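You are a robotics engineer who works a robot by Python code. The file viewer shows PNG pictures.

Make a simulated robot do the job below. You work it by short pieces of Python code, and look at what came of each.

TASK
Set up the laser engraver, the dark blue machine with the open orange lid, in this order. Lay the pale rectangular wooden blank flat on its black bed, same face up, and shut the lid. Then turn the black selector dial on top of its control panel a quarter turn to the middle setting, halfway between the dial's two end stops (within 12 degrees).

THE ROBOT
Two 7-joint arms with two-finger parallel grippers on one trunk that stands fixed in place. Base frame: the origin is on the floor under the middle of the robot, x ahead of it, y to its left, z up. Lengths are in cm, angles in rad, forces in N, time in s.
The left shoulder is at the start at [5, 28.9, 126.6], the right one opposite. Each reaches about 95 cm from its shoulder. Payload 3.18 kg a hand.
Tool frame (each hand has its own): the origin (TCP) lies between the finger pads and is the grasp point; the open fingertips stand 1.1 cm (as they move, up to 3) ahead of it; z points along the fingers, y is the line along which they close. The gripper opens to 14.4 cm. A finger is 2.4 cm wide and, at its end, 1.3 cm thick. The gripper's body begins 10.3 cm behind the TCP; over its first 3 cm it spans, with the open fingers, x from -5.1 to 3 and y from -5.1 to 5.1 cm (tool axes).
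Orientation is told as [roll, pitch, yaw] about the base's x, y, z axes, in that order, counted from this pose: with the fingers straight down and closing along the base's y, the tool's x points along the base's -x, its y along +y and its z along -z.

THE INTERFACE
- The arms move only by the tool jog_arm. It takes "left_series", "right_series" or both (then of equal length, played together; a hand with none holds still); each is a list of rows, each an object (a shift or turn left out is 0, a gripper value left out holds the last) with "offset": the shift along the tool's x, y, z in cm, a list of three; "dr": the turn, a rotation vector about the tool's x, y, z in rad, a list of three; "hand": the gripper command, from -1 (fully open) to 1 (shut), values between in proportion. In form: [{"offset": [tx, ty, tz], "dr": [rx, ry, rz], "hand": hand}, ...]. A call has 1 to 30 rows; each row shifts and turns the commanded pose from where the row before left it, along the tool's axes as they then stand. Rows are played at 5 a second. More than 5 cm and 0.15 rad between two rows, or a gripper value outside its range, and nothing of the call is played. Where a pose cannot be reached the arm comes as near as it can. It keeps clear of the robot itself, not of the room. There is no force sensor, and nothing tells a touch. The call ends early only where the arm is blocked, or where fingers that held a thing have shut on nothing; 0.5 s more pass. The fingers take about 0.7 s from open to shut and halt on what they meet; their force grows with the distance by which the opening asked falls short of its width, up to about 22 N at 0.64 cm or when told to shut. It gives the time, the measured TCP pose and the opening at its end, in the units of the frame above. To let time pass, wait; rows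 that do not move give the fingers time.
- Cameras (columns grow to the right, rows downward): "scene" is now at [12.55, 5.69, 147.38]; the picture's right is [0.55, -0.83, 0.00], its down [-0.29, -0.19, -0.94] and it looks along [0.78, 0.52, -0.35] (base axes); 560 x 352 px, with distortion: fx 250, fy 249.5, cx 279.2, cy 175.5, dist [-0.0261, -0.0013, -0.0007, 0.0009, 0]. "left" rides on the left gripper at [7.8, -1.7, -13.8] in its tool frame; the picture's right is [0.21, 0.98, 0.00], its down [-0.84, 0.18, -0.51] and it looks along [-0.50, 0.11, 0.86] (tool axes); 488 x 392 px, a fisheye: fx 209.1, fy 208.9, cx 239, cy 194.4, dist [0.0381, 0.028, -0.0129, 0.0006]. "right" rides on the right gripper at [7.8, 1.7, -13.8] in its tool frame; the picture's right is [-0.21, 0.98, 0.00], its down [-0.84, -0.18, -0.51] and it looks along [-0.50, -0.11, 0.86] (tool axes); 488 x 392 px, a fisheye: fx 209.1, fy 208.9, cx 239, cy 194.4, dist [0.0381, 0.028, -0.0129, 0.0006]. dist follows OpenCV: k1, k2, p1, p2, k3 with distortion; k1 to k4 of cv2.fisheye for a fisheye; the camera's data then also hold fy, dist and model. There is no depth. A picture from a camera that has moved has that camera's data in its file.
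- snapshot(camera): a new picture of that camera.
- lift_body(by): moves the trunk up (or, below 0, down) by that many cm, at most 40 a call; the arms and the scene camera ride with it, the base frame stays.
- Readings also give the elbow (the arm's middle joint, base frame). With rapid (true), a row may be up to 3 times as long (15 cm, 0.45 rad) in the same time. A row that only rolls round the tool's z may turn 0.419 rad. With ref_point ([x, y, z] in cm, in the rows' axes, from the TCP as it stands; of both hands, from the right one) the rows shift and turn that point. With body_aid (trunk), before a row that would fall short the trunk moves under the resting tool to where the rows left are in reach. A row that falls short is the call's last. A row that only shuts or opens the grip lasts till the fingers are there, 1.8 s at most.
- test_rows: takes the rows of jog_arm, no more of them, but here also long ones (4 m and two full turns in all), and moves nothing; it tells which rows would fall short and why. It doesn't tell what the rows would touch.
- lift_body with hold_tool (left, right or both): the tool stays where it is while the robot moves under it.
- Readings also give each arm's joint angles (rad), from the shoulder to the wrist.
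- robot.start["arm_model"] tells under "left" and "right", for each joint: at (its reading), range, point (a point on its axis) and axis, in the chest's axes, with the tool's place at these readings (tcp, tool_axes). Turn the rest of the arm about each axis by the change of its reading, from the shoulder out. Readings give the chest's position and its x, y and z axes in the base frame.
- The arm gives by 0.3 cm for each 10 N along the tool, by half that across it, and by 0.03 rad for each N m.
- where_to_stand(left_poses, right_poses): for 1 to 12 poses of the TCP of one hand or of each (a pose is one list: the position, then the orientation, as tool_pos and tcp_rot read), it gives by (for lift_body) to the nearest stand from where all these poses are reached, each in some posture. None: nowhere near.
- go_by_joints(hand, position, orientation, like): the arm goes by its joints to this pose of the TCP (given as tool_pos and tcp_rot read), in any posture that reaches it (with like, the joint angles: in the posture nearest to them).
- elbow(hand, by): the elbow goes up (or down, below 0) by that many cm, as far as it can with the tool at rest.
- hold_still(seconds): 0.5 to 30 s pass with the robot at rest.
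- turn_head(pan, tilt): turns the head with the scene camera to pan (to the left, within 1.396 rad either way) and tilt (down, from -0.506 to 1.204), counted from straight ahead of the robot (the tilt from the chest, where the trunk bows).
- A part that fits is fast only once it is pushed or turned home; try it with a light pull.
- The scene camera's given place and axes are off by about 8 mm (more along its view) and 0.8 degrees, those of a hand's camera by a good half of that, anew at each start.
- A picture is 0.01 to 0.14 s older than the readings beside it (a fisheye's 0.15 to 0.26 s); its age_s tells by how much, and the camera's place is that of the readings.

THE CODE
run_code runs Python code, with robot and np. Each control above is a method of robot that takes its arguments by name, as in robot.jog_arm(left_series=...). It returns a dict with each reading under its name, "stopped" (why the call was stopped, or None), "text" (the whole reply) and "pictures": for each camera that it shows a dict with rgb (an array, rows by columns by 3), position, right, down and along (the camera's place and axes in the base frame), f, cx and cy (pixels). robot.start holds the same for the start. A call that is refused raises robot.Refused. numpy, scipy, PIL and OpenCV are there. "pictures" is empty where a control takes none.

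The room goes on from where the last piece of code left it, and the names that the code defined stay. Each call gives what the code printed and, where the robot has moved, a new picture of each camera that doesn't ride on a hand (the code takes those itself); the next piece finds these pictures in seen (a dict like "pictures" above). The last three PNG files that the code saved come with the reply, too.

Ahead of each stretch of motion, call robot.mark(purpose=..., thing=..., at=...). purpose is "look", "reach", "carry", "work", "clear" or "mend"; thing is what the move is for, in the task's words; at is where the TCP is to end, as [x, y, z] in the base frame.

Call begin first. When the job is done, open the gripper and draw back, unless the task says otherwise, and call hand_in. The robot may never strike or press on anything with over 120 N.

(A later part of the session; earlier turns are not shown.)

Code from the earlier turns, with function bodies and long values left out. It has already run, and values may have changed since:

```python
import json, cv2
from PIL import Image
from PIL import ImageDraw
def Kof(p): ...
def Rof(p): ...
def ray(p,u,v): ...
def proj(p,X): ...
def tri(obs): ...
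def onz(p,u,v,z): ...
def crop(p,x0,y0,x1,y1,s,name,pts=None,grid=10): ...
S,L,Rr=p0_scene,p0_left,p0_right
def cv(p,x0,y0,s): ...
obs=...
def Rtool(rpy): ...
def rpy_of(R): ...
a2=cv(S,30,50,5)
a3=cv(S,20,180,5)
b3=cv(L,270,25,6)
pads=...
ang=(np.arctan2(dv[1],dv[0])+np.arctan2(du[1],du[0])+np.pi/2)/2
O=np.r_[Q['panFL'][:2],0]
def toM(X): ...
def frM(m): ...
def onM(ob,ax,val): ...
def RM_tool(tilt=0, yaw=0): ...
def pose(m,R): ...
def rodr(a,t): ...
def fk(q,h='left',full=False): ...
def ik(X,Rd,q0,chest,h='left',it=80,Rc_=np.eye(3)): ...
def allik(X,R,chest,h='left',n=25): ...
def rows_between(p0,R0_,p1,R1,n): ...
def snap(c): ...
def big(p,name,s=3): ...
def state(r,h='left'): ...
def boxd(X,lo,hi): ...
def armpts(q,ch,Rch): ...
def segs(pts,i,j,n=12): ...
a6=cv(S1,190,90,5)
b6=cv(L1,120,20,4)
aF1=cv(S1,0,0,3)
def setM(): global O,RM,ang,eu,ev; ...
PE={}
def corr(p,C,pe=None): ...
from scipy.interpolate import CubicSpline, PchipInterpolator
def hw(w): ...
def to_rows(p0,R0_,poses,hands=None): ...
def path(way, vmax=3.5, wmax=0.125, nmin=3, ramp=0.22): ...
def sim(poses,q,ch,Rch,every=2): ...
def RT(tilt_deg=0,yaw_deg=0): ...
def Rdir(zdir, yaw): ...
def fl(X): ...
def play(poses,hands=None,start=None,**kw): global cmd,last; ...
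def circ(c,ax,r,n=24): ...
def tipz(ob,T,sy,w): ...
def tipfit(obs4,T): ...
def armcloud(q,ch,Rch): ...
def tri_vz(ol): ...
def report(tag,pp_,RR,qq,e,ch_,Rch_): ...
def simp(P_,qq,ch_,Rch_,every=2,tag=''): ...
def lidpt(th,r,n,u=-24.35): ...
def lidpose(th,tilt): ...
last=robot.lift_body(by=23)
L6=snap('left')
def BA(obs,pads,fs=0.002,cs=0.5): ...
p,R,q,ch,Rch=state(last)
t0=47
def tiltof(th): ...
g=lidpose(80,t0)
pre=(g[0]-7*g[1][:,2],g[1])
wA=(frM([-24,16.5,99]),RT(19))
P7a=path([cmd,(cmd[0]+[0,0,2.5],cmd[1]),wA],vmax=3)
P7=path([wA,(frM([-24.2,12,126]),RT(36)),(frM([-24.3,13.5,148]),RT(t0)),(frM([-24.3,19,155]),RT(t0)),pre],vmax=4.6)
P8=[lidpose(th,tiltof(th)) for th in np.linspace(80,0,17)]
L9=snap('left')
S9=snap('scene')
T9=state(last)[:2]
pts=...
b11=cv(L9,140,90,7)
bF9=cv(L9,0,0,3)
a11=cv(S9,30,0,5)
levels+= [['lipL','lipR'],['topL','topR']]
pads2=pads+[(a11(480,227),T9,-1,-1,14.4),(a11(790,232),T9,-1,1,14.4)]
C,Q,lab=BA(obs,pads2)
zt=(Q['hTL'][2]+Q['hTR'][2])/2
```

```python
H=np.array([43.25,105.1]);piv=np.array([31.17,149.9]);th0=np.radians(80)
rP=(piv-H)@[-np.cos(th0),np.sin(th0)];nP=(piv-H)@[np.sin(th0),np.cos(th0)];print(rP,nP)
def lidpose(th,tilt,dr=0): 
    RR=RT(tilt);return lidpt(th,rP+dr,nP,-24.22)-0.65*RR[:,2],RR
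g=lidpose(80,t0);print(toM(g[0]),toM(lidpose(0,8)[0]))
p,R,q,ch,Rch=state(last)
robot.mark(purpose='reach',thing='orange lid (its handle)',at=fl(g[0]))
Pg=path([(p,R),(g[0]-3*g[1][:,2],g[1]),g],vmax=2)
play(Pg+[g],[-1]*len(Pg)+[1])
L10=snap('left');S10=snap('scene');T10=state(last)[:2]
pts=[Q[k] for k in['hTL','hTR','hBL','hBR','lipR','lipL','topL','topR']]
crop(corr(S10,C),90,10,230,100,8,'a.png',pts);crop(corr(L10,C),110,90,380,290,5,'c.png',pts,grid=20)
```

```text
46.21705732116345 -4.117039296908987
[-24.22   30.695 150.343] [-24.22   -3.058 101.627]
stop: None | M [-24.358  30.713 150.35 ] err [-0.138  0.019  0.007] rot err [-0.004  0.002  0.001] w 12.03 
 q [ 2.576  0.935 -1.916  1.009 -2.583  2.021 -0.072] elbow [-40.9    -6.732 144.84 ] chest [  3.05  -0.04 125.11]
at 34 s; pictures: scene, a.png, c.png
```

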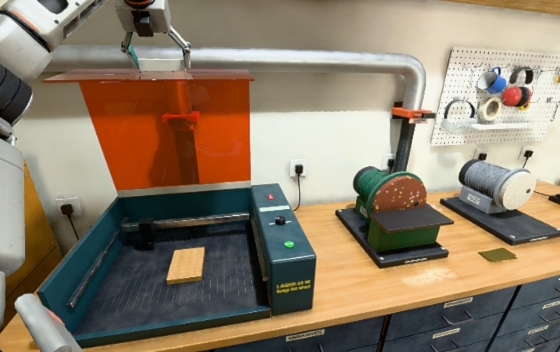

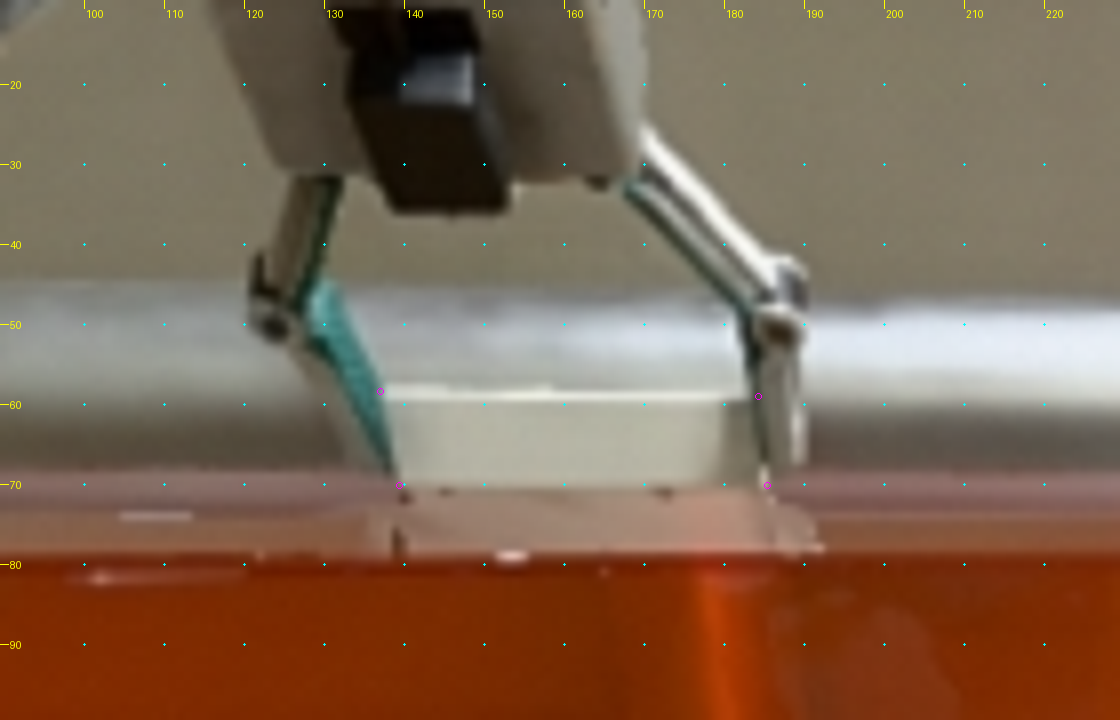

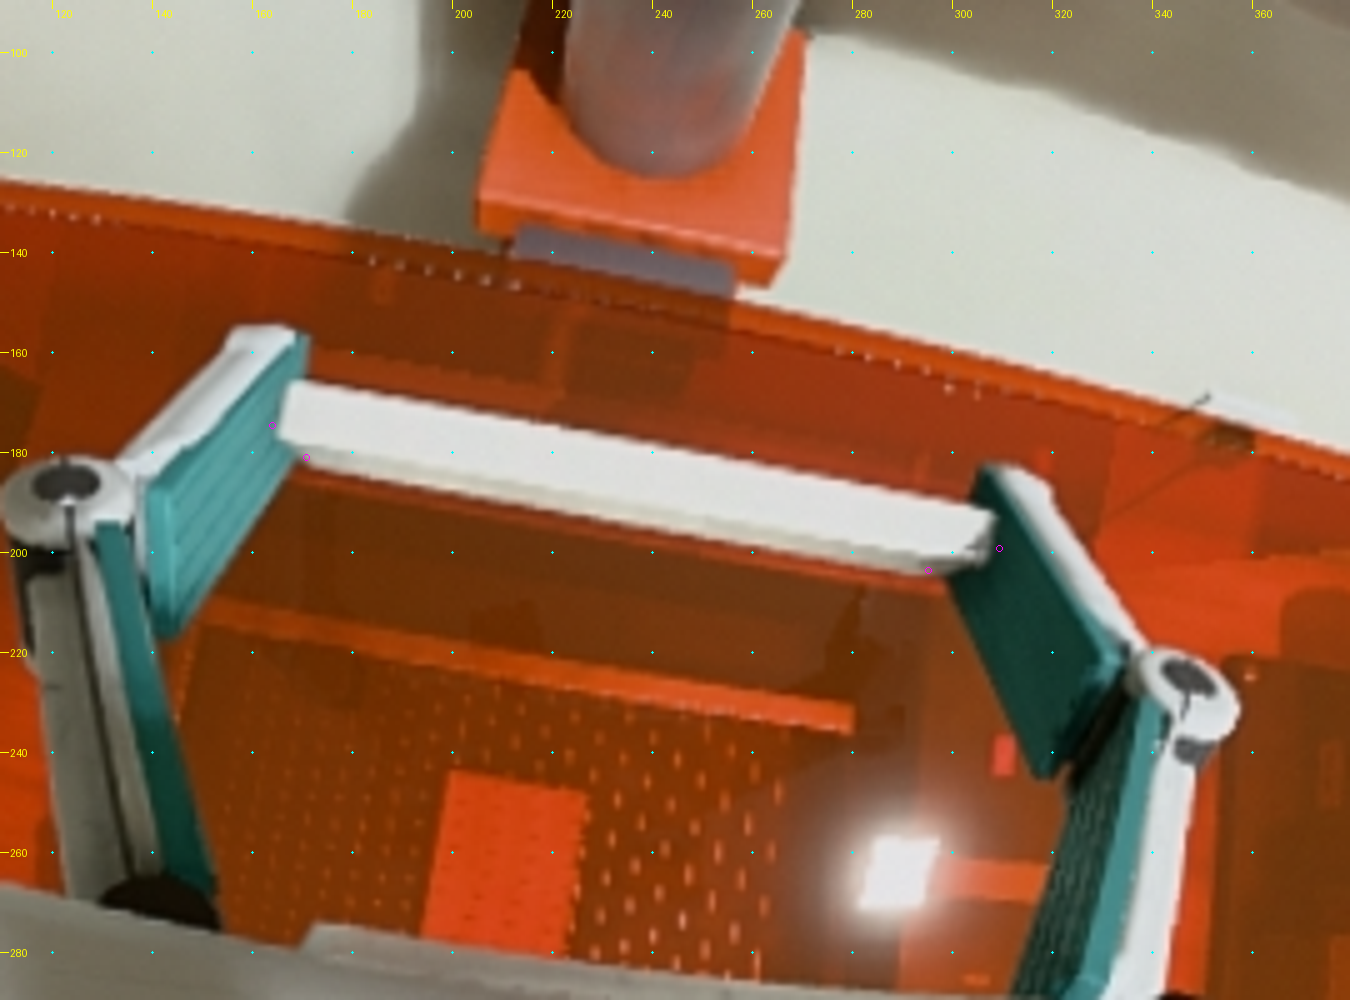

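```python
def ramp(a_,b_,n,k=3):
    x=np.arange(n)+.5;w=np.minimum(1,np.minimum(x,n-x)/k);return a_+(b_-a_)*np.cumsum(w)/w.sum()
PA=[lidpose(th,tiltof(th)) for th in ramp(80,25,20)]
PB=[lidpose(th,tiltof(th)) for th in ramp(25,-0.5,10)]
t=robot.test_rows(left_series=to_rows(*cmd,PA+PB))['text'];print(t)
if 'every row' in t:
    robot.mark(purpose='work',thing='orange lid: shut it',at=fl(lidpose(0,8)[0]))
    play(PA,start=cmd)
    L11=snap('left');S11=snap('scene');T11=state(last)[:2]
    def lidrot(X,th):
        m=toM(X);d=m[1:]-H;r_=d@[-np.cos(th0),np.sin(th0)];n_=d@[np.sin(th0),np.cos(th0)];return lidpt(th,r_,n_,m[0])
    pts2=[lidrot(X,25) for X in pts]
    crop(corr(S11,C),0,80,330,352,4,'a.png',pts2,grid=20);crop(corr(L11,C),20,50,440,320,3,'c.png',pts2,grid=20)
```

```text
every row is in reach
stop: None | M [-24.394   0.032 121.24 ] err [-0.174  0.673 -0.255] rot err [-0.013  0.025 -0.002] w 12.03 
 q [ 2.817  1.529 -2.121  2.384 -2.646  2.704  0.391] elbow [-55.01   -7.951 129.02 ] chest [  3.36   0.09 125.21]
at 38 s; pictures: scene, a.png, c.png
```

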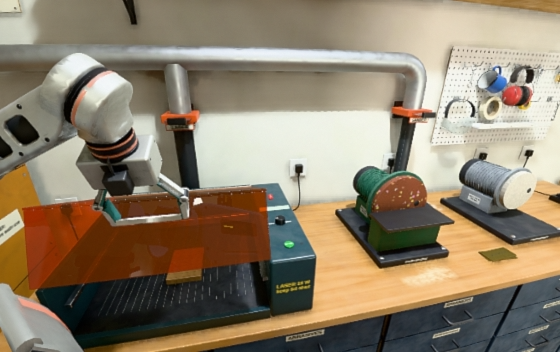

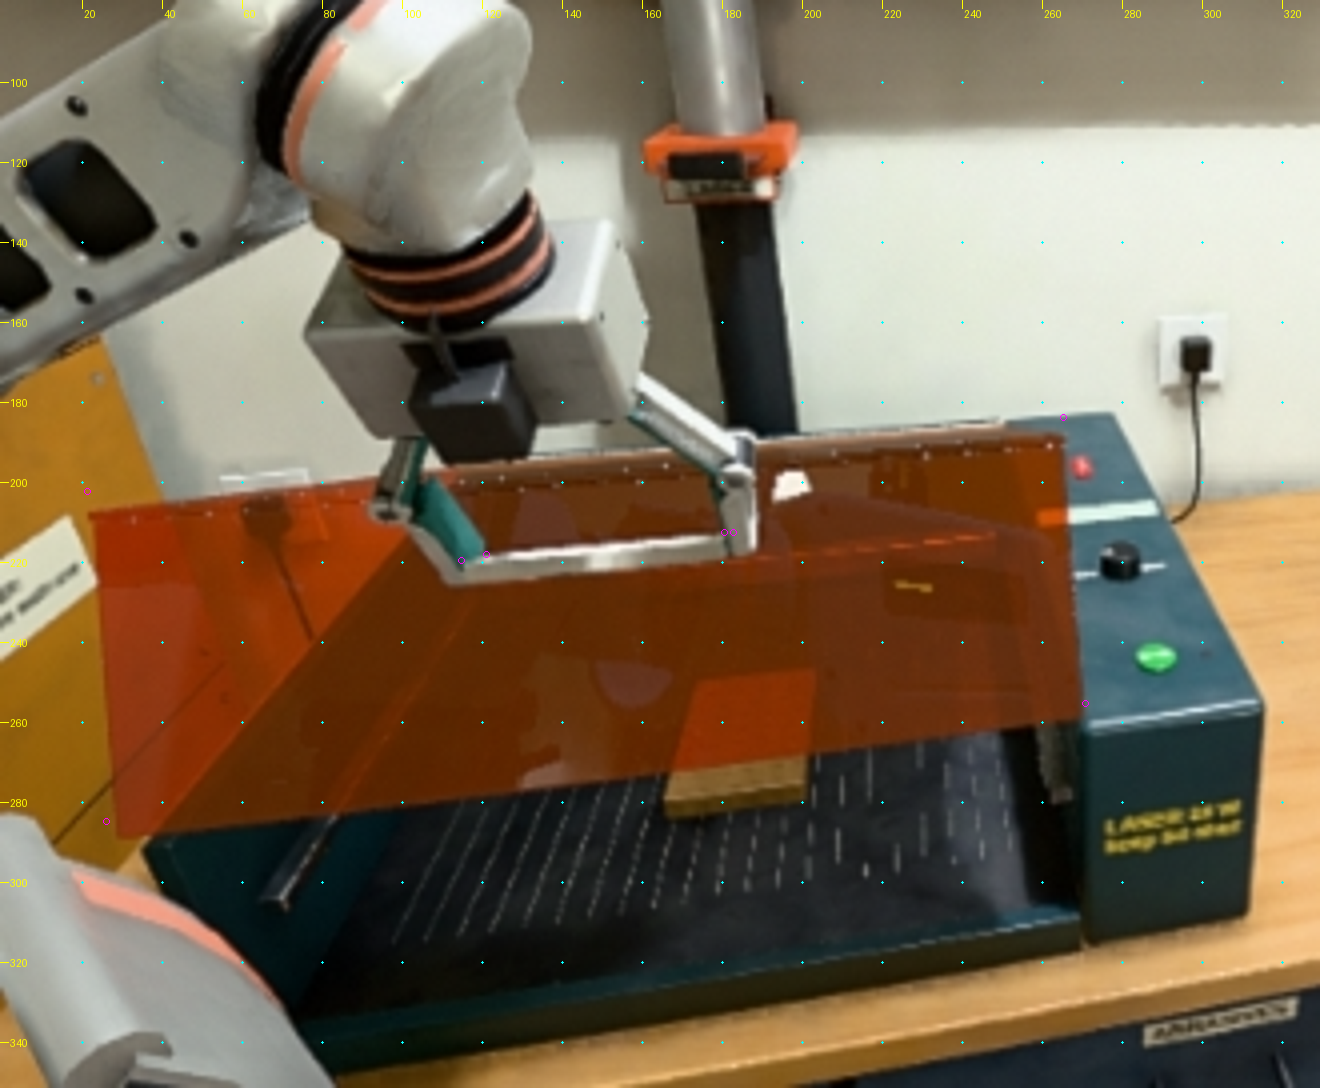

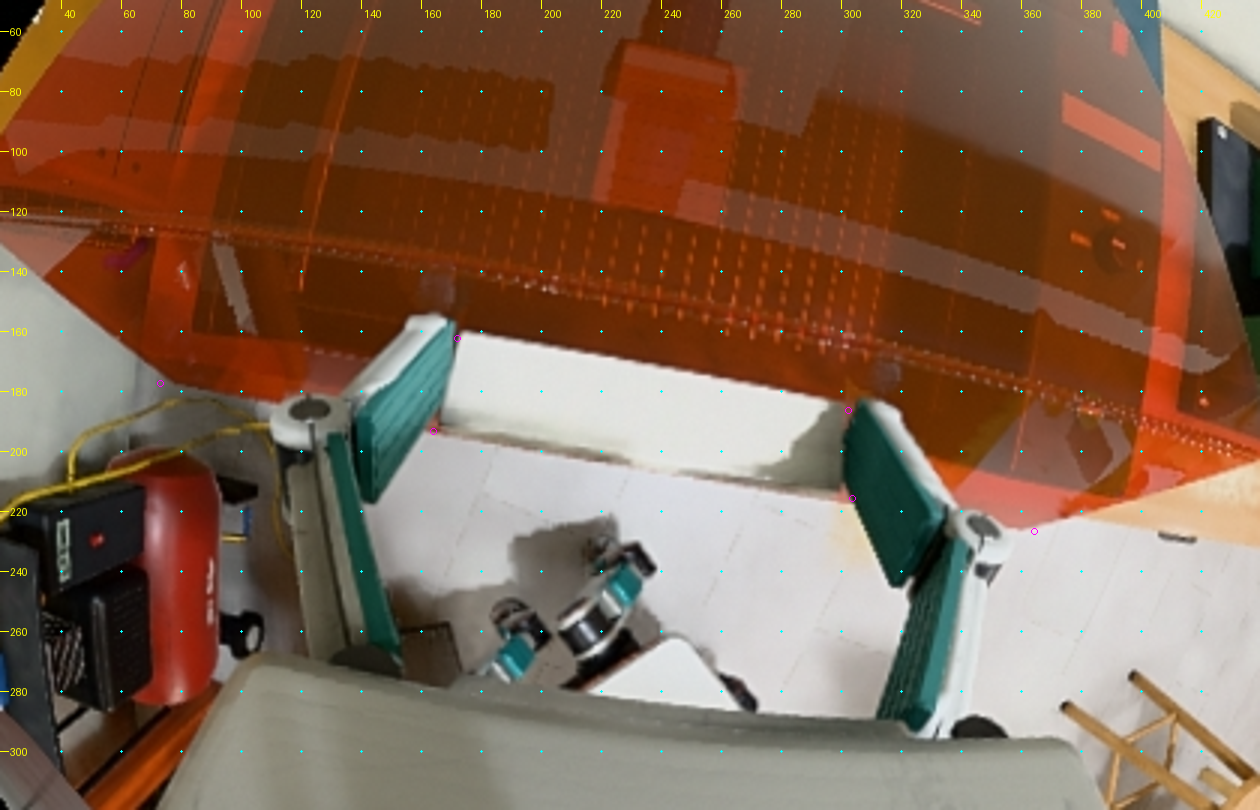

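```python
a12=cv(S11,0,80,4);b12=cv(L11,20,50,3)
PE[id(S11)]=PE[id(S)]
tl=onM(a12(90,512),0,-47.97);tr=onM(a12(1066,434),0,-0.5);ll=onM(a12(118,839),0,-48.0);lr=onM(a12(1082,718),0,-0.56)
print(tl,tr,ll,lr)
top=(tl+tr)[1:]/2;lip=(ll+lr)[1:]/2
top0=(toM(Q['topL'])+toM(Q['topR']))[1:]/2;lip0=(toM(Q['lipL'])+toM(Q['lipR']))[1:]/2
for a_,b_ in[(top,top0),(lip,lip0)]:
    print('r',np.linalg.norm(a_-H),np.linalg.norm(b_-H),'ang',80+np.degrees(np.arctan2((a_-H)[1],-(a_-H)[0])-np.arctan2((b_-H)[1],-(b_-H)[0])))
p,R,q,ch,Rch=state(last)
pv=toM(p+0.65*R[:,2])[1:];print('pivot r',np.linalg.norm(pv-H),np.hypot(rP,nP))
print('handle in tool',[tipz(o,T11,sy,12.0) for o,sy in[(b12(460,331),-1),(b12(441,422),-1),(b12(848,402),1),(b12(843,490),1)]])
b13=cv(L10,110,90,5)
print('before',[tipz(o,T10,sy,12.0) for o,sy in[(b13(288,378),-1),(b13(277,435),-1),(b13(997,511),1),(b13(990,560),1)]])
crop(L11,140,140,200,210,12,'a.png',grid=0);crop(L11,275,165,335,235,12,'b.png',grid=0);crop(S11,85,185,200,240,10,'c.png',grid=0)
```

```text
[-47.97    3.017 122.772] [ -0.5     2.307 123.113] [-48.     -3.018 108.086] [ -0.56   -2.393 107.472]
r 44.33657481048181 44.05139750643442 ang 23.693900668666387
r 46.033411348006645 46.54667581480076 ang 23.195523380947087
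pivot r 45.668952196016555 46.400068965466
handle in tool [array([ 0.221, -6.   ,  2.844]), array([-2.063, -6.   ,  1.224]), array([0.573, 6.   , 2.258]), array([-1.343,  6.   ,  0.239])]
before [array([ 0.323, -6.   ,  1.007]), array([-0.506, -6.   ,  0.518]), array([0.725, 6.   , 0.205]), array([ 0.033,  6.   , -0.264])]
at 38 s; pictures: a.png, b.png, c.png
```

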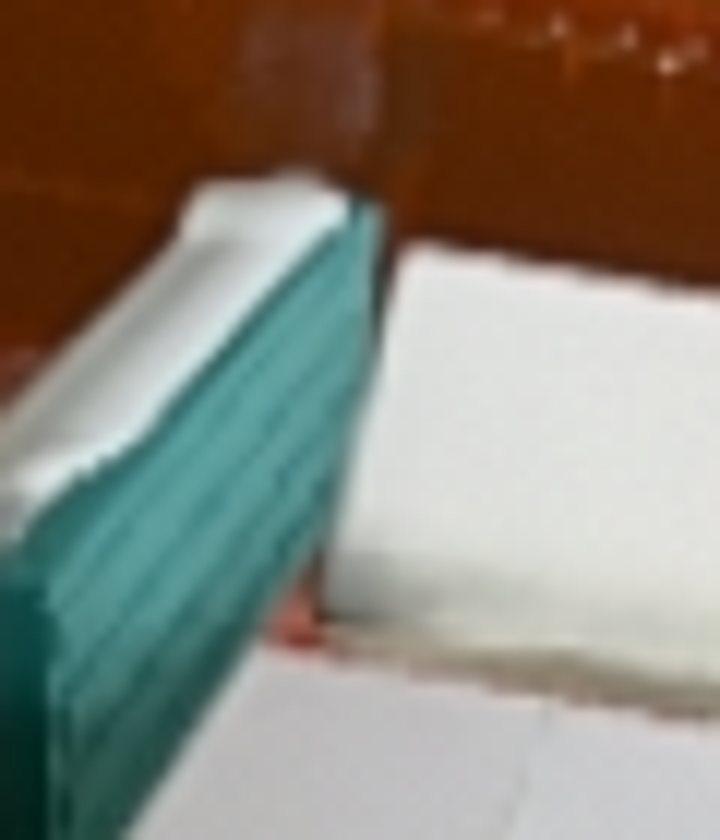

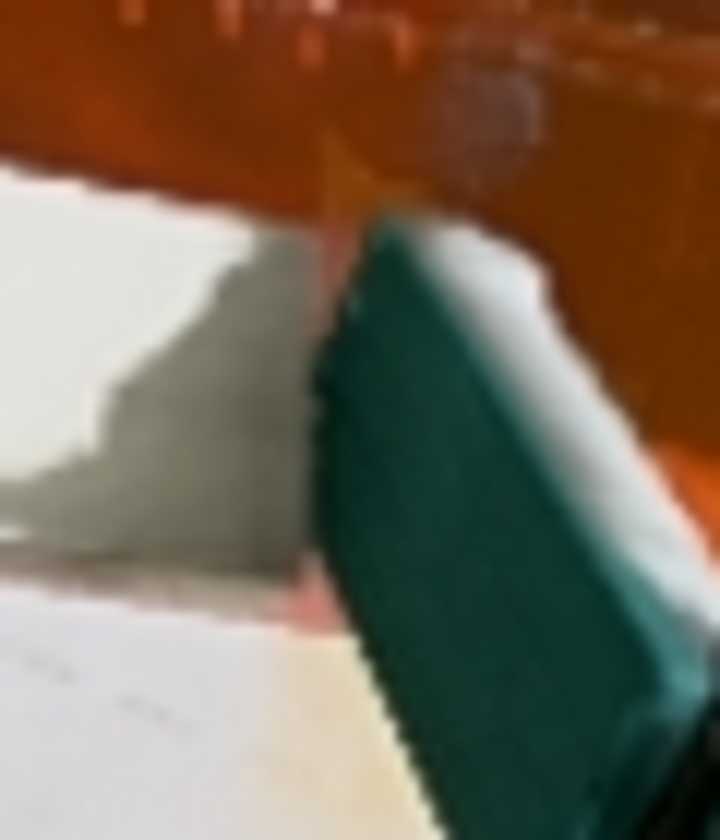

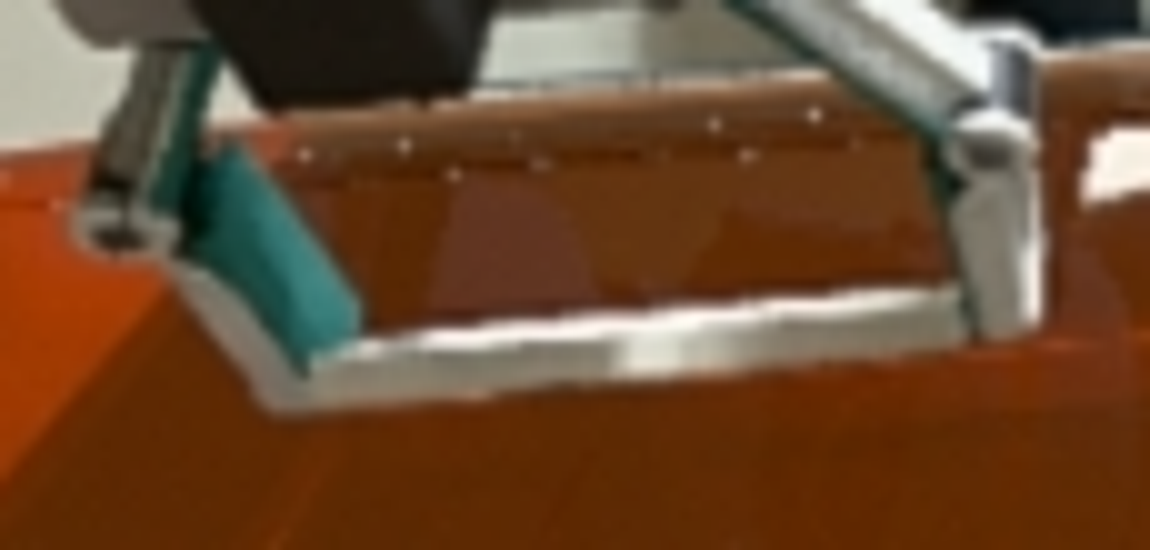

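```python
cp=np.array([-0.95,0,1.3]);m=toM(p+R@cp);d=m[1:]-H;thn=np.radians(23.5)
r2=d@[-np.cos(thn),np.sin(thn)];n2=d@[np.sin(thn),np.cos(thn)];print(m,r2,n2)
def lidpose2(th,tilt):
    RR=RT(tilt);return lidpt(th,r2,n2,-24.22)-RR@cp,RR
for tend in[14,12,10,8]:
    PB=[lidpose2(th,np.interp(th,[-0.6,10,23.5],[tend,tend*.5+10.5,24.5])) for th in ramp(23.5,-0.6,12)]
    t=robot.test_rows(left_series=to_rows(*cmd,PB))['text'];print(tend,t)
    qq=simp(PB,q,ch,Rch,4)
```

```text
[-24.376  -0.268 119.658] 45.713325818951276 -4.001985627866148
14 every row is in reach
0 [-24.2  -0.  120.9] 0.0 [ 2.8   1.52 -2.13  2.38 -2.62  2.69  0.41] el [-54.  -8. 129.] wr [-24. -10. 144.] pan 42.7 lw 19.6 lid 23.7 tip 21.3
4 [-24.2  -1.6 113.9] 0.0 [ 2.71  1.62 -2.2   2.47 -2.57  2.54  0.57] el [-55.  -8. 125.] wr [-24. -10. 138.] pan 37.7 lw 17.3 lid 25.7 tip 18.5
7 [-24.2  -2.1 107.5] 0.008 [ 2.65  1.71 -2.33  2.49 -2.58  2.38  0.67] el [-56.  -9. 122.] wr [-24.  -9. 132.] pan 33.2 lw 14.3 lid 26.8 tip 17.7
8 [-24.2  -2.  105.3] 0.008 [ 2.63  1.74 -2.39  2.49 -2.6   2.32  0.7 ] el [-57. -10. 121.] wr [-24.  -8. 130.] pan 31.8 lw 13.3 lid 27.3 tip 17.7
11 [-24.2  -1.8 102.1] 0.0 [ 2.6   1.78 -2.46  2.49 -2.63  2.24  0.73] el [-57. -10. 119.] wr [-24.  -8. 126.] pan 29.9 lw 12.4 lid 28.4 tip 17.7
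12 every row is in reach
0 [-24.2  -0.  120.9] 0.0 [ 2.8   1.52 -2.13  2.38 -2.62  2.69  0.41] el [-54.  -8. 129.] wr [-24. -10. 144.] pan 42.7 lw 19.6 lid 23.7 tip 21.3
4 [-24.2  -1.6 113.9] 0.0 [ 2.71  1.62 -2.2   2.46 -2.56  2.54  0.57] el [-55.  -8. 125.] wr [-24. -10. 138.] pan 37.7 lw 17.3 lid 25.5 tip 18.5
8 [-24.2  -2.  105.3] 0.0 [ 2.62  1.74 -2.37  2.48 -2.57  2.32  0.69] el [-57. -10. 121.] wr [-24.  -8. 130.] pan 31.8 lw 13.4 lid 26.8 tip 17.7
11 [-24.2  -1.8 102.1] 0.0 [ 2.59  1.77 -2.45  2.46 -2.58  2.22  0.73] el [-57. -10. 120.] wr [-24.  -7. 127.] pan 29.9 lw 12.6 lid 27.5 tip 17.7
10 every row is in reach
0 [-24.2  -0.  120.9] 0.0 [ 2.8   1.51 -2.13  2.38 -2.62  2.69  0.41] el [-54.  -8. 129.] wr [-24. -10. 144.] pan 42.7 lw 19.6 lid 23.7 tip 21.3
4 [-24.2  -1.6 113.9] 0.0 [ 2.71  1.62 -2.2   2.45 -2.55  2.53  0.57] el [-55.  -8. 125.] wr [-24.  -9. 138.] pan 37.7 lw 17.3 lid 25.3 tip 18.5
8 [-24.2  -2.  105.3] 0.0 [ 2.62  1.73 -2.37  2.46 -2.54  2.31  0.68] el [-57. -10. 121.] wr [-24.  -7. 130.] pan 31.8 lw 13.5 lid 26.1 tip 17.7
11 [-24.2  -1.7 102.1] 0.0 [ 2.6   1.76 -2.45  2.43 -2.54  2.22  0.72] el [-57. -10. 120.] wr [-24.  -6. 127.] pan 29.8 lw 12.7 lid 26.7 tip 17.7
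8 every row is in reach
0 [-24.2  -0.  120.9] 0.0 [ 2.8   1.51 -2.13  2.38 -2.62  2.69  0.41] el [-54.  -8. 129.] wr [-24. -10. 144.] pan 42.7 lw 19.6 lid 23.7 tip 21.3
4 [-24.2  -1.5 113.9] 0.0 [ 2.71  1.62 -2.2   2.44 -2.54  2.53  0.56] el [-55.  -8. 125.] wr [-24.  -9. 138.] pan 37.7 lw 17.4 lid 25.1 tip 18.5
8 [-24.2  -1.9 105.3] 0.0 [ 2.62  1.73 -2.37  2.43 -2.51  2.31  0.68] el [-57. -10. 121.] wr [-24.  -6. 130.] pan 31.7 lw 13.6 lid 25.4 tip 17.7
11 [-24.2  -1.7 102. ] 0.0 [ 2.6   1.75 -2.45  2.4  -2.5   2.21  0.7 ] el [-57. -10. 120.] wr [-24.  -5. 127.] pan 29.7 lw 12.8 lid 25.9 tip 17.7
at 38 s; pictures: scene
```

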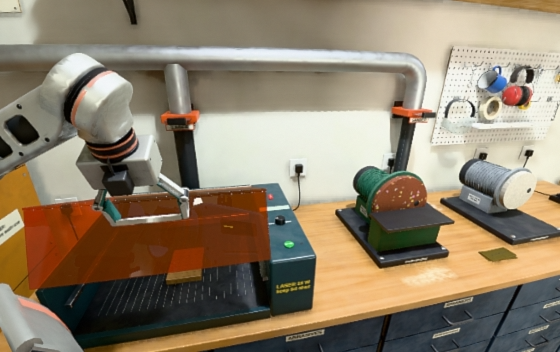

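```python
def lidpose2(th,tilt):
    RR=RT(tilt);phi=np.radians(90-th-tilt);dr=0.6*(np.sin(phi)-np.sin(np.radians(41)))/(np.sin(np.radians(78))-np.sin(np.radians(41)))
    return lidpt(th,r2+dr,n2,-24.22)-RR@cp,RR
PB=[lidpose2(th,np.interp(th,[-0.6,10,23.5],[12,16.5,24.5])) for th in ramp(23.5,-0.6,12)]
print(toM(PB[-1][0]))
robot.mark(purpose='work',thing='orange lid: shut it',at=fl(PB[-1][0]))
play(PB,start=cmd)
L12=snap('left');S12=snap('scene');R12=snap('right');T12=state(last)[:2];PE[id(S12)]=PE[id(S)]
pts2=[lidrot(X,0) for X in pts]
crop(corr(S12,C),0,150,330,352,4,'a.png',pts2,grid=20);crop(corr(L12,C),0,0,488,392,3,'c.png',pts2,grid=0);crop(corr(R12,C),360,40,488,240,6,'b.png',pts2,grid=0)
```

```text
[-24.22   -2.364 102.082]
stop: None | M [-24.399  -2.075 102.64 ] err [-0.179  0.289  0.558] rot err [-0.007  0.023  0.004] w 12.03 
 q [ 2.218  1.717 -2.1    2.473 -2.485  2.101  0.819] elbow [-57.993 -10.553 122.38 ] chest [  2.98  -0.14 125.11]
at 41 s; pictures: scene, a.png, c.png, b.png
```

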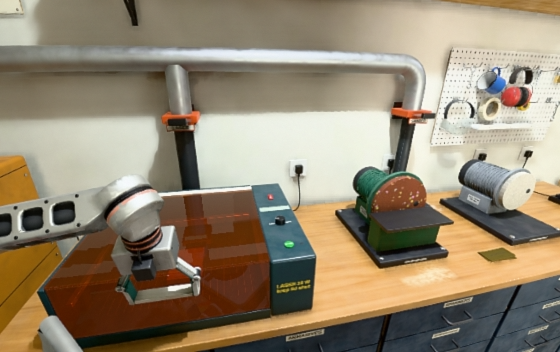

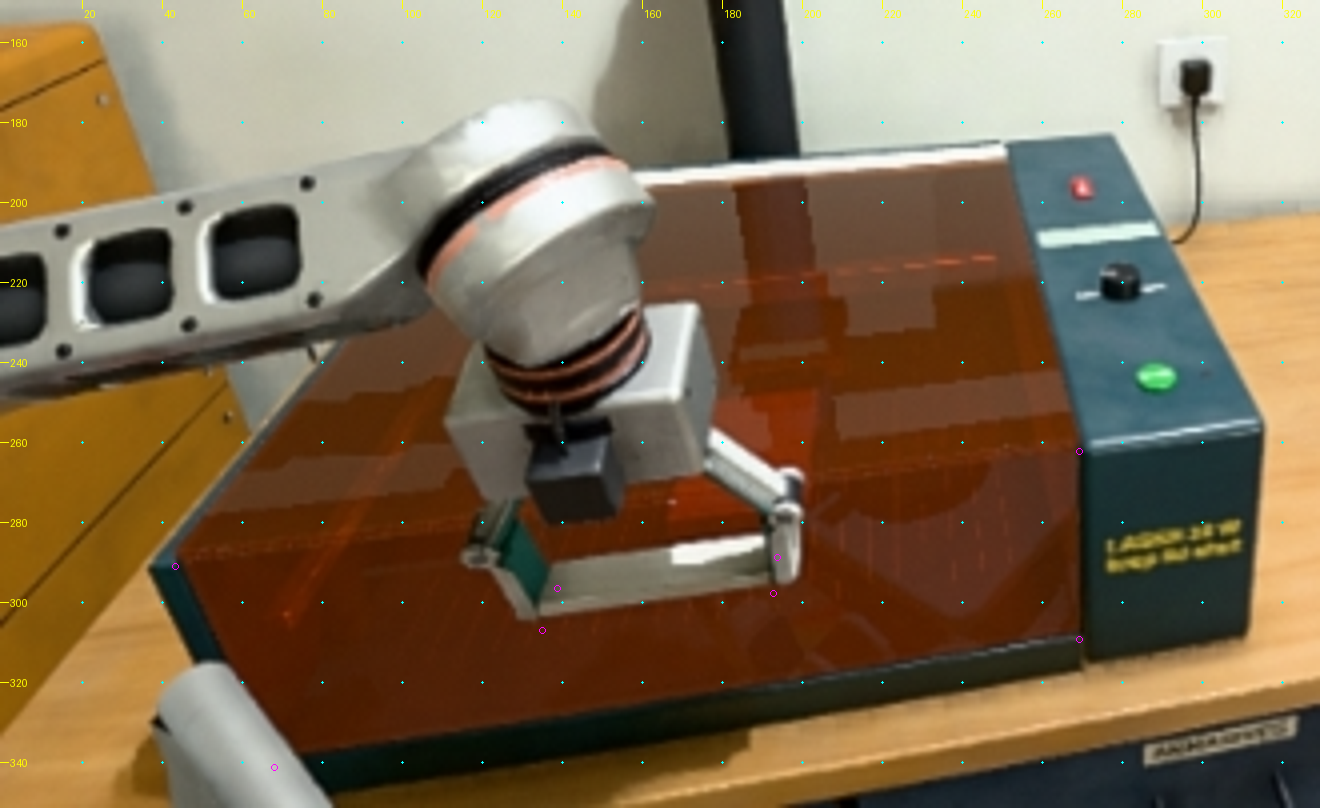

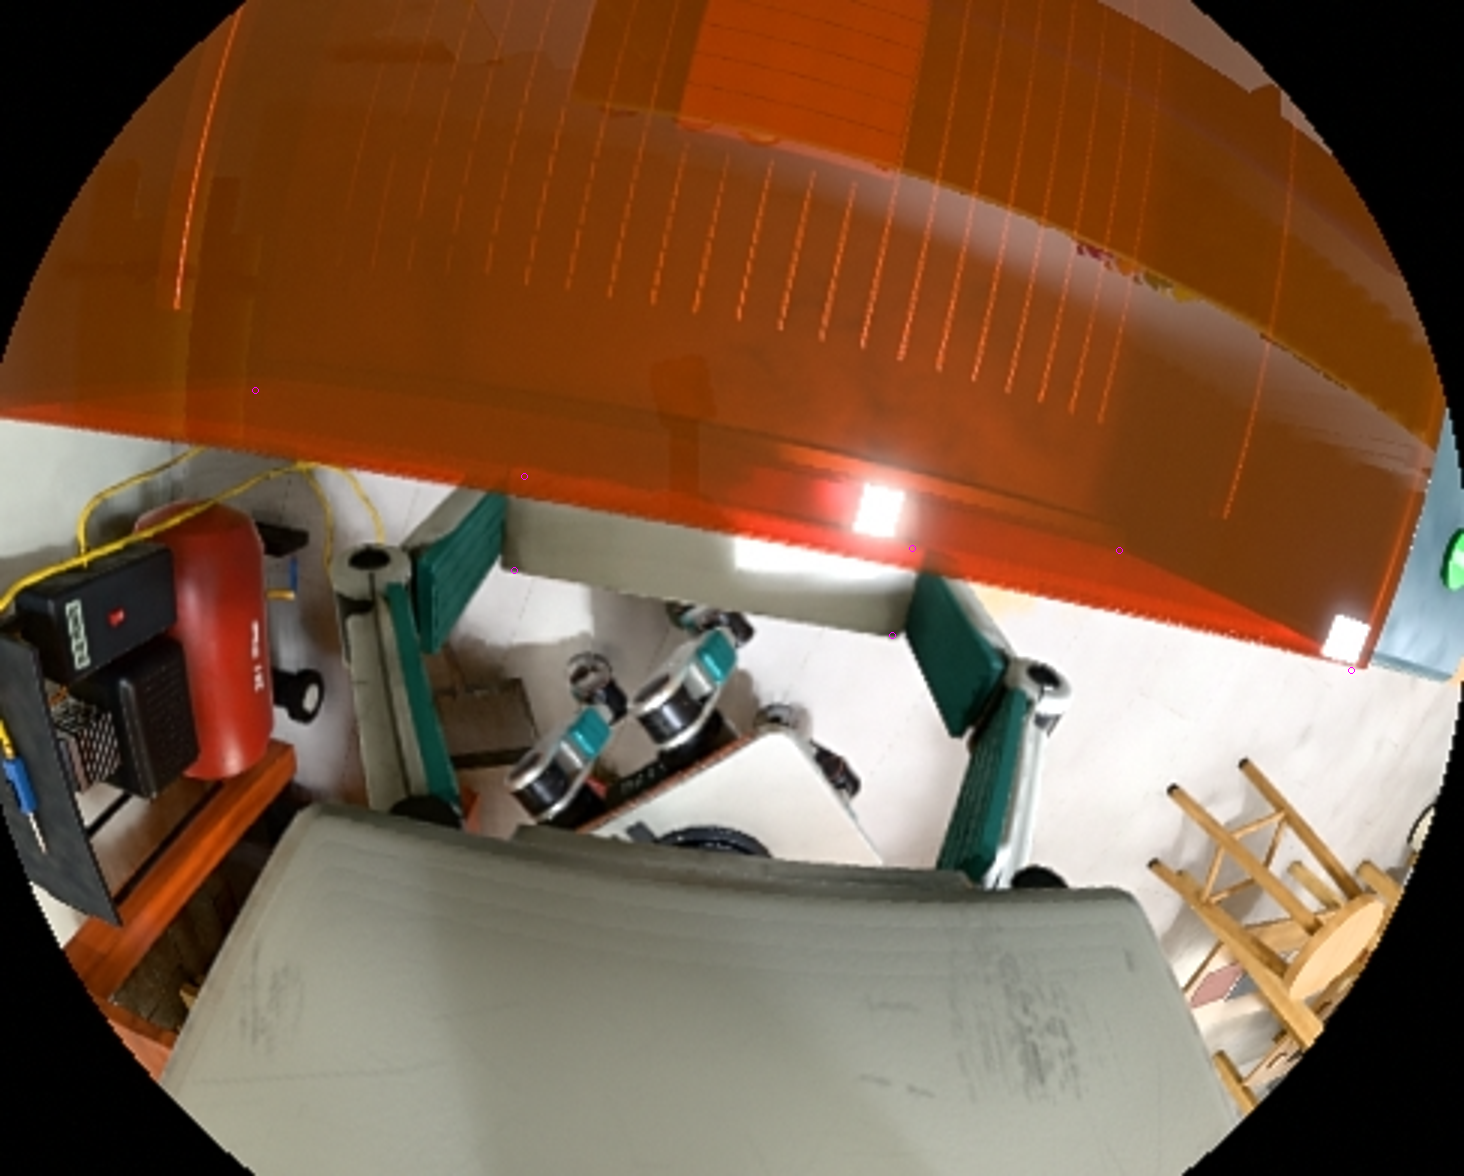

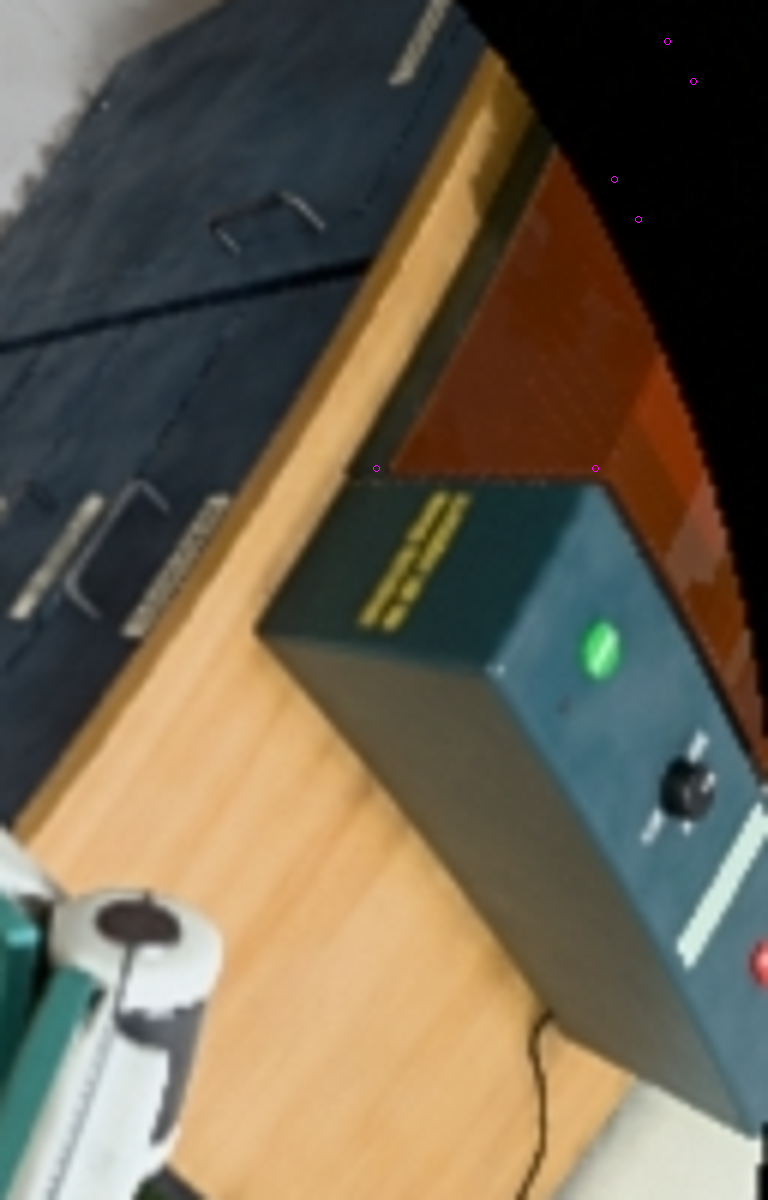

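```python
Dm=toM(Q['dialtop']);print(Dm)
def ortho(pic,c,z,half=5,res=80,name=None):
    pc=corr(pic,C);n=int(2*half*res);uu,vv=np.meshgrid(np.linspace(c[0]-half,c[0]+half,n),np.linspace(c[1]+half,c[1]-half,n))
    uv=proj(pc,frM(np.stack([uu.ravel(),vv.ravel(),np.full(n*n,z)],1))).reshape(n,n,2).astype(np.float32)
    im=cv2.remap(pic['rgb'],uv[...,0],uv[...,1],cv2.INTER_CUBIC)
    if name:
        I=Image.fromarray(im);d=ImageDraw.Draw(I);d.line([n/2,0,n/2,n],fill='yellow');d.line([0,n/2,n,n/2],fill='yellow');d.ellipse([n/2-1.5*res,n/2-1.5*res,n/2+1.5*res,n/2+1.5*res],outline='magenta');I.save(name)
    return im
ortho(L6,Dm,Dm[2],name='a.png');ortho(L6,Dm,104.75,name='b.png')
p,R,q,ch,Rch=state(last)
wB=(frM([-23.3,-2.4,111]),RT(10))
PC=path([cmd,(frM([-24.22,-2.7,105]),RT(12)),wB],vmax=3)
hov=(frM([Dm[0],Dm[1],114]),RT(0))
PD=path([wB,(frM([-12,5,115.5]),RT(5)),hov],vmax=4)
dg=frM([Dm[0],Dm[1],108.0])
PE_=[(dg,RT(0,y)) for y in np.linspace(0,-90,4)]
qq=simp(PC+PD+PE_,q,ch,Rch,2)
print(robot.test_rows(left_series=to_rows(*cmd,PC+PD+PE_))['text'])
```

```text
[  5.706  16.074 106.523]
0 [-24.2  -2.5 102.8] 0.0 [ 2.22  1.7  -2.1   2.47 -2.46  2.11  0.82] el [-57. -11. 123.] wr [-24.  -8. 127.] pan 30.7 lw 15.4 lid 27.7 tip 17.7
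2 [-23.9  -2.7 108.1] 0.0 [ 2.29  1.65 -1.98  2.43 -2.4   2.28  0.72] el [-57. -10. 124.] wr [-24.  -7. 133.] pan 33.7 lw 16.7 lid 25.1 tip 17.5
4 [-23.3  -2.4 111. ] 0.001 [ 2.33  1.6  -1.94  2.38 -2.35  2.35  0.68] el [-55.  -9. 126.] wr [-23.  -7. 136.] pan 35.2 lw 18.0 lid 23.6 tip 17.0
6 [-21.4  -1.1 112.2] 0.0 [ 2.32  1.52 -1.94  2.3  -2.29  2.3   0.71] el [-54.  -7. 128.] wr [-21.  -5. 137.] pan 34.7 lw 19.2 lid 21.6 tip 15.3
8 [-15.8   2.6 114.9] 0.0 [ 2.28  1.31 -1.94  2.06 -2.16  2.2   0.74] el [-48.  -4. 132.] wr [-16.  -0. 140.] pan 34.0 lw 21.9 lid 16.3 tip 11.1
10 [ -9.2   6.8 115.5] 0.0 [ 2.18  1.1  -1.92  1.78 -2.06  2.09  0.72] el [-42.  -2. 135.] wr [ -9.   5. 141.] pan 32.4 lw 24.7 lid 11.1 tip 7.2
12 [ -2.6  11.  115.3] 0.0 [ 2.07  0.9  -1.91  1.47 -1.99  2.03  0.64] el [-34.  -1. 136.] wr [ -3.  10. 140.] pan 31.1 lw 27.3 lid 6.4 tip 6.5
14 [  3.5  14.7 114.5] 0.0 [ 1.98  0.69 -1.91  1.1  -1.94  2.01  0.49] el [-26.  -1. 136.] wr [  4.  14. 140.] pan 29.9 lw 30.0 lid 3.4 tip 5.8
16 [  5.7  16.1 114. ] 0.001 [ 1.94  0.59 -1.92  0.94 -1.92  2.02  0.42] el [-23.  -2. 136.] wr [  6.  16. 139.] pan 29.2 lw 31.1 lid 3.6 tip 5.3
18 [  5.7  16.1 108. ] 0.0 [ 1.86  0.63 -1.92  1.01 -1.89  1.88 -0.  ] el [-23.  -1. 133.] wr [  6.  16. 133.] pan 23.8 lw 29.4 lid 7.8 tip 0.0
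20 [  5.7  16.1 108. ] 0.0 [ 1.88  0.62 -1.98  1.01 -1.83  1.85 -1.04] el [-23.  -1. 134.] wr [  6.  16. 133.] pan 23.8 lw 29.9 lid 7.7 tip 0.0
every row is in reach
at 41 s; pictures: scene, a.png, b.png
```

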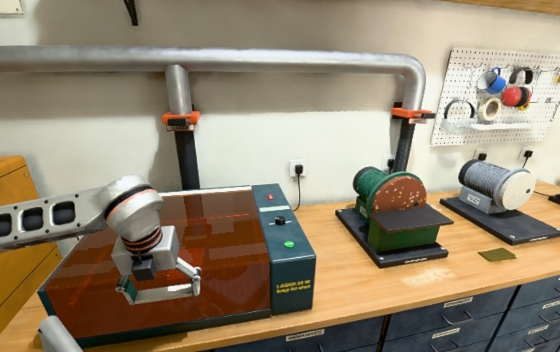

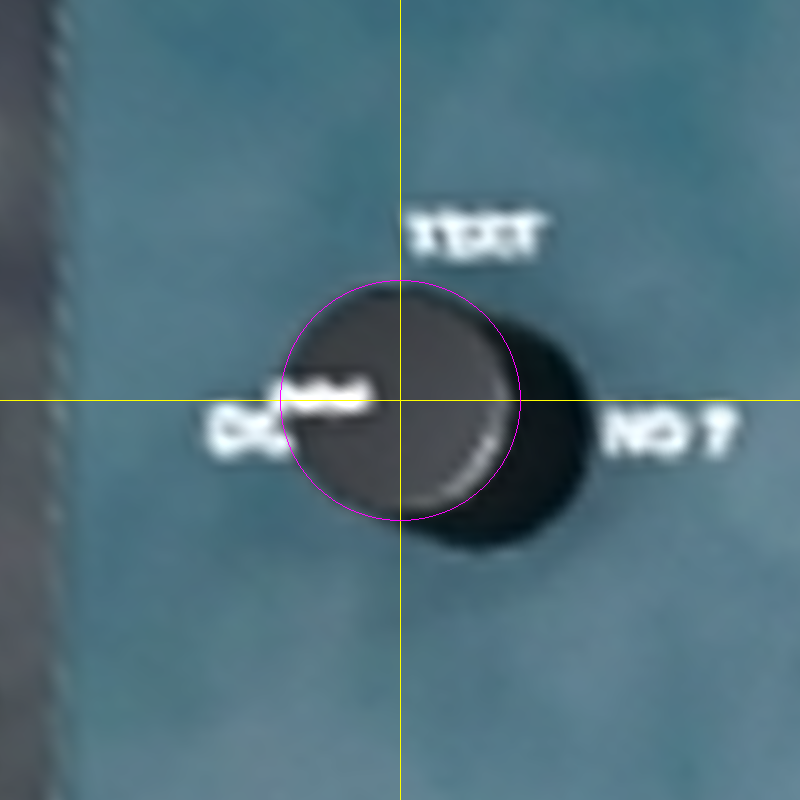

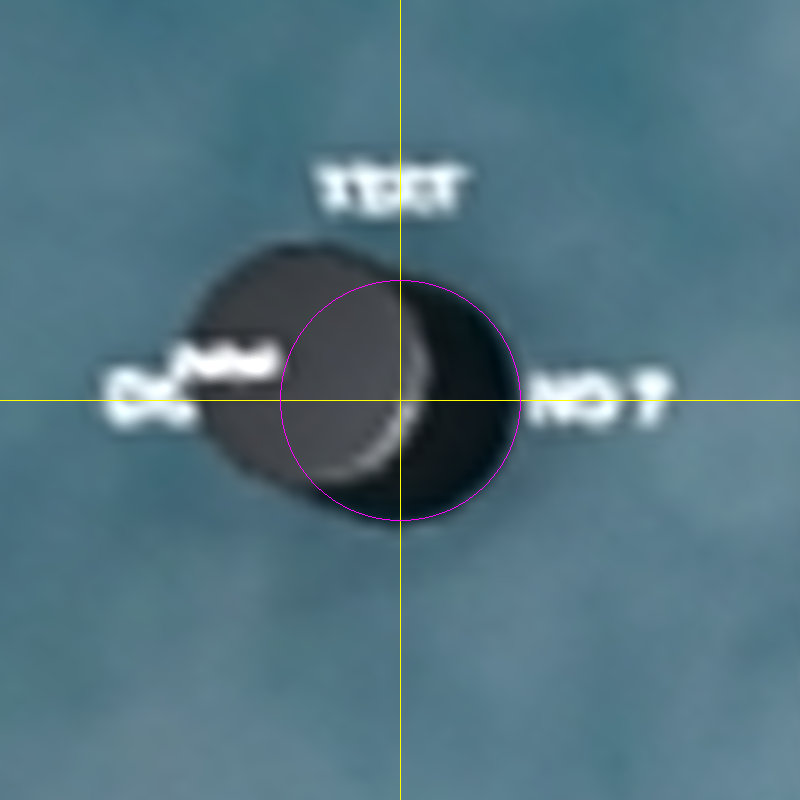

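```python
robot.mark(purpose='clear',thing='orange lid (its handle)',at=fl(wB[0]))
if play([cmd]+PC,[-1]*(len(PC)+1),start=cmd):
    robot.mark(purpose='reach',thing='black selector dial',at=fl(dg))
    hov=(frM([Dm[0]+0.15,Dm[1],113]),RT(0))
    PD=path([wB,(frM([-12,5,115]),RT(5)),hov],vmax=4)
    play(PD,[hw(14.4+(5.5-14.4)*min(1,(i+1)/7)) for i in range(len(PD))],start=cmd)
L13=snap('left');S13=snap('scene');R13=snap('right');T13=state(last)[:2];PE[id(S13)]=PE[id(S)]
pts=[Q[k] for k in['green','led','dialtop','red','panFL','panFR']]
crop(corr(S13,C),0,120,360,352,4,'a.png',pts,grid=0);crop(corr(L13,C),0,0,488,392,3,'b.png',pts,grid=0);crop(corr(L13,C),170,110,310,250,8,'c.png',pts)
```

```text
stop: None | M [-23.545  -2.438 110.96 ] err [-0.245 -0.038 -0.04 ] rot err [0.001 0.007 0.005] w 14.4 
 q [ 2.267  1.607 -1.874  2.388 -2.363  2.358  0.674] elbow [-55.599  -8.833 125.24 ] chest [  2.97  -0.05 125.26]
stop: None | M [  5.547  16.049 113.2  ] err [-0.309 -0.025  0.2  ] rot err [0.001 0.007 0.003] w 5.46 
 q [ 1.899  0.614 -1.841  0.965 -1.998  2.039  0.428] elbow [-23.054  -1.414 134.39 ] chest [  2.96  -0.04 125.31]
at 46 s; pictures: scene, a.png, b.png, c.png
```

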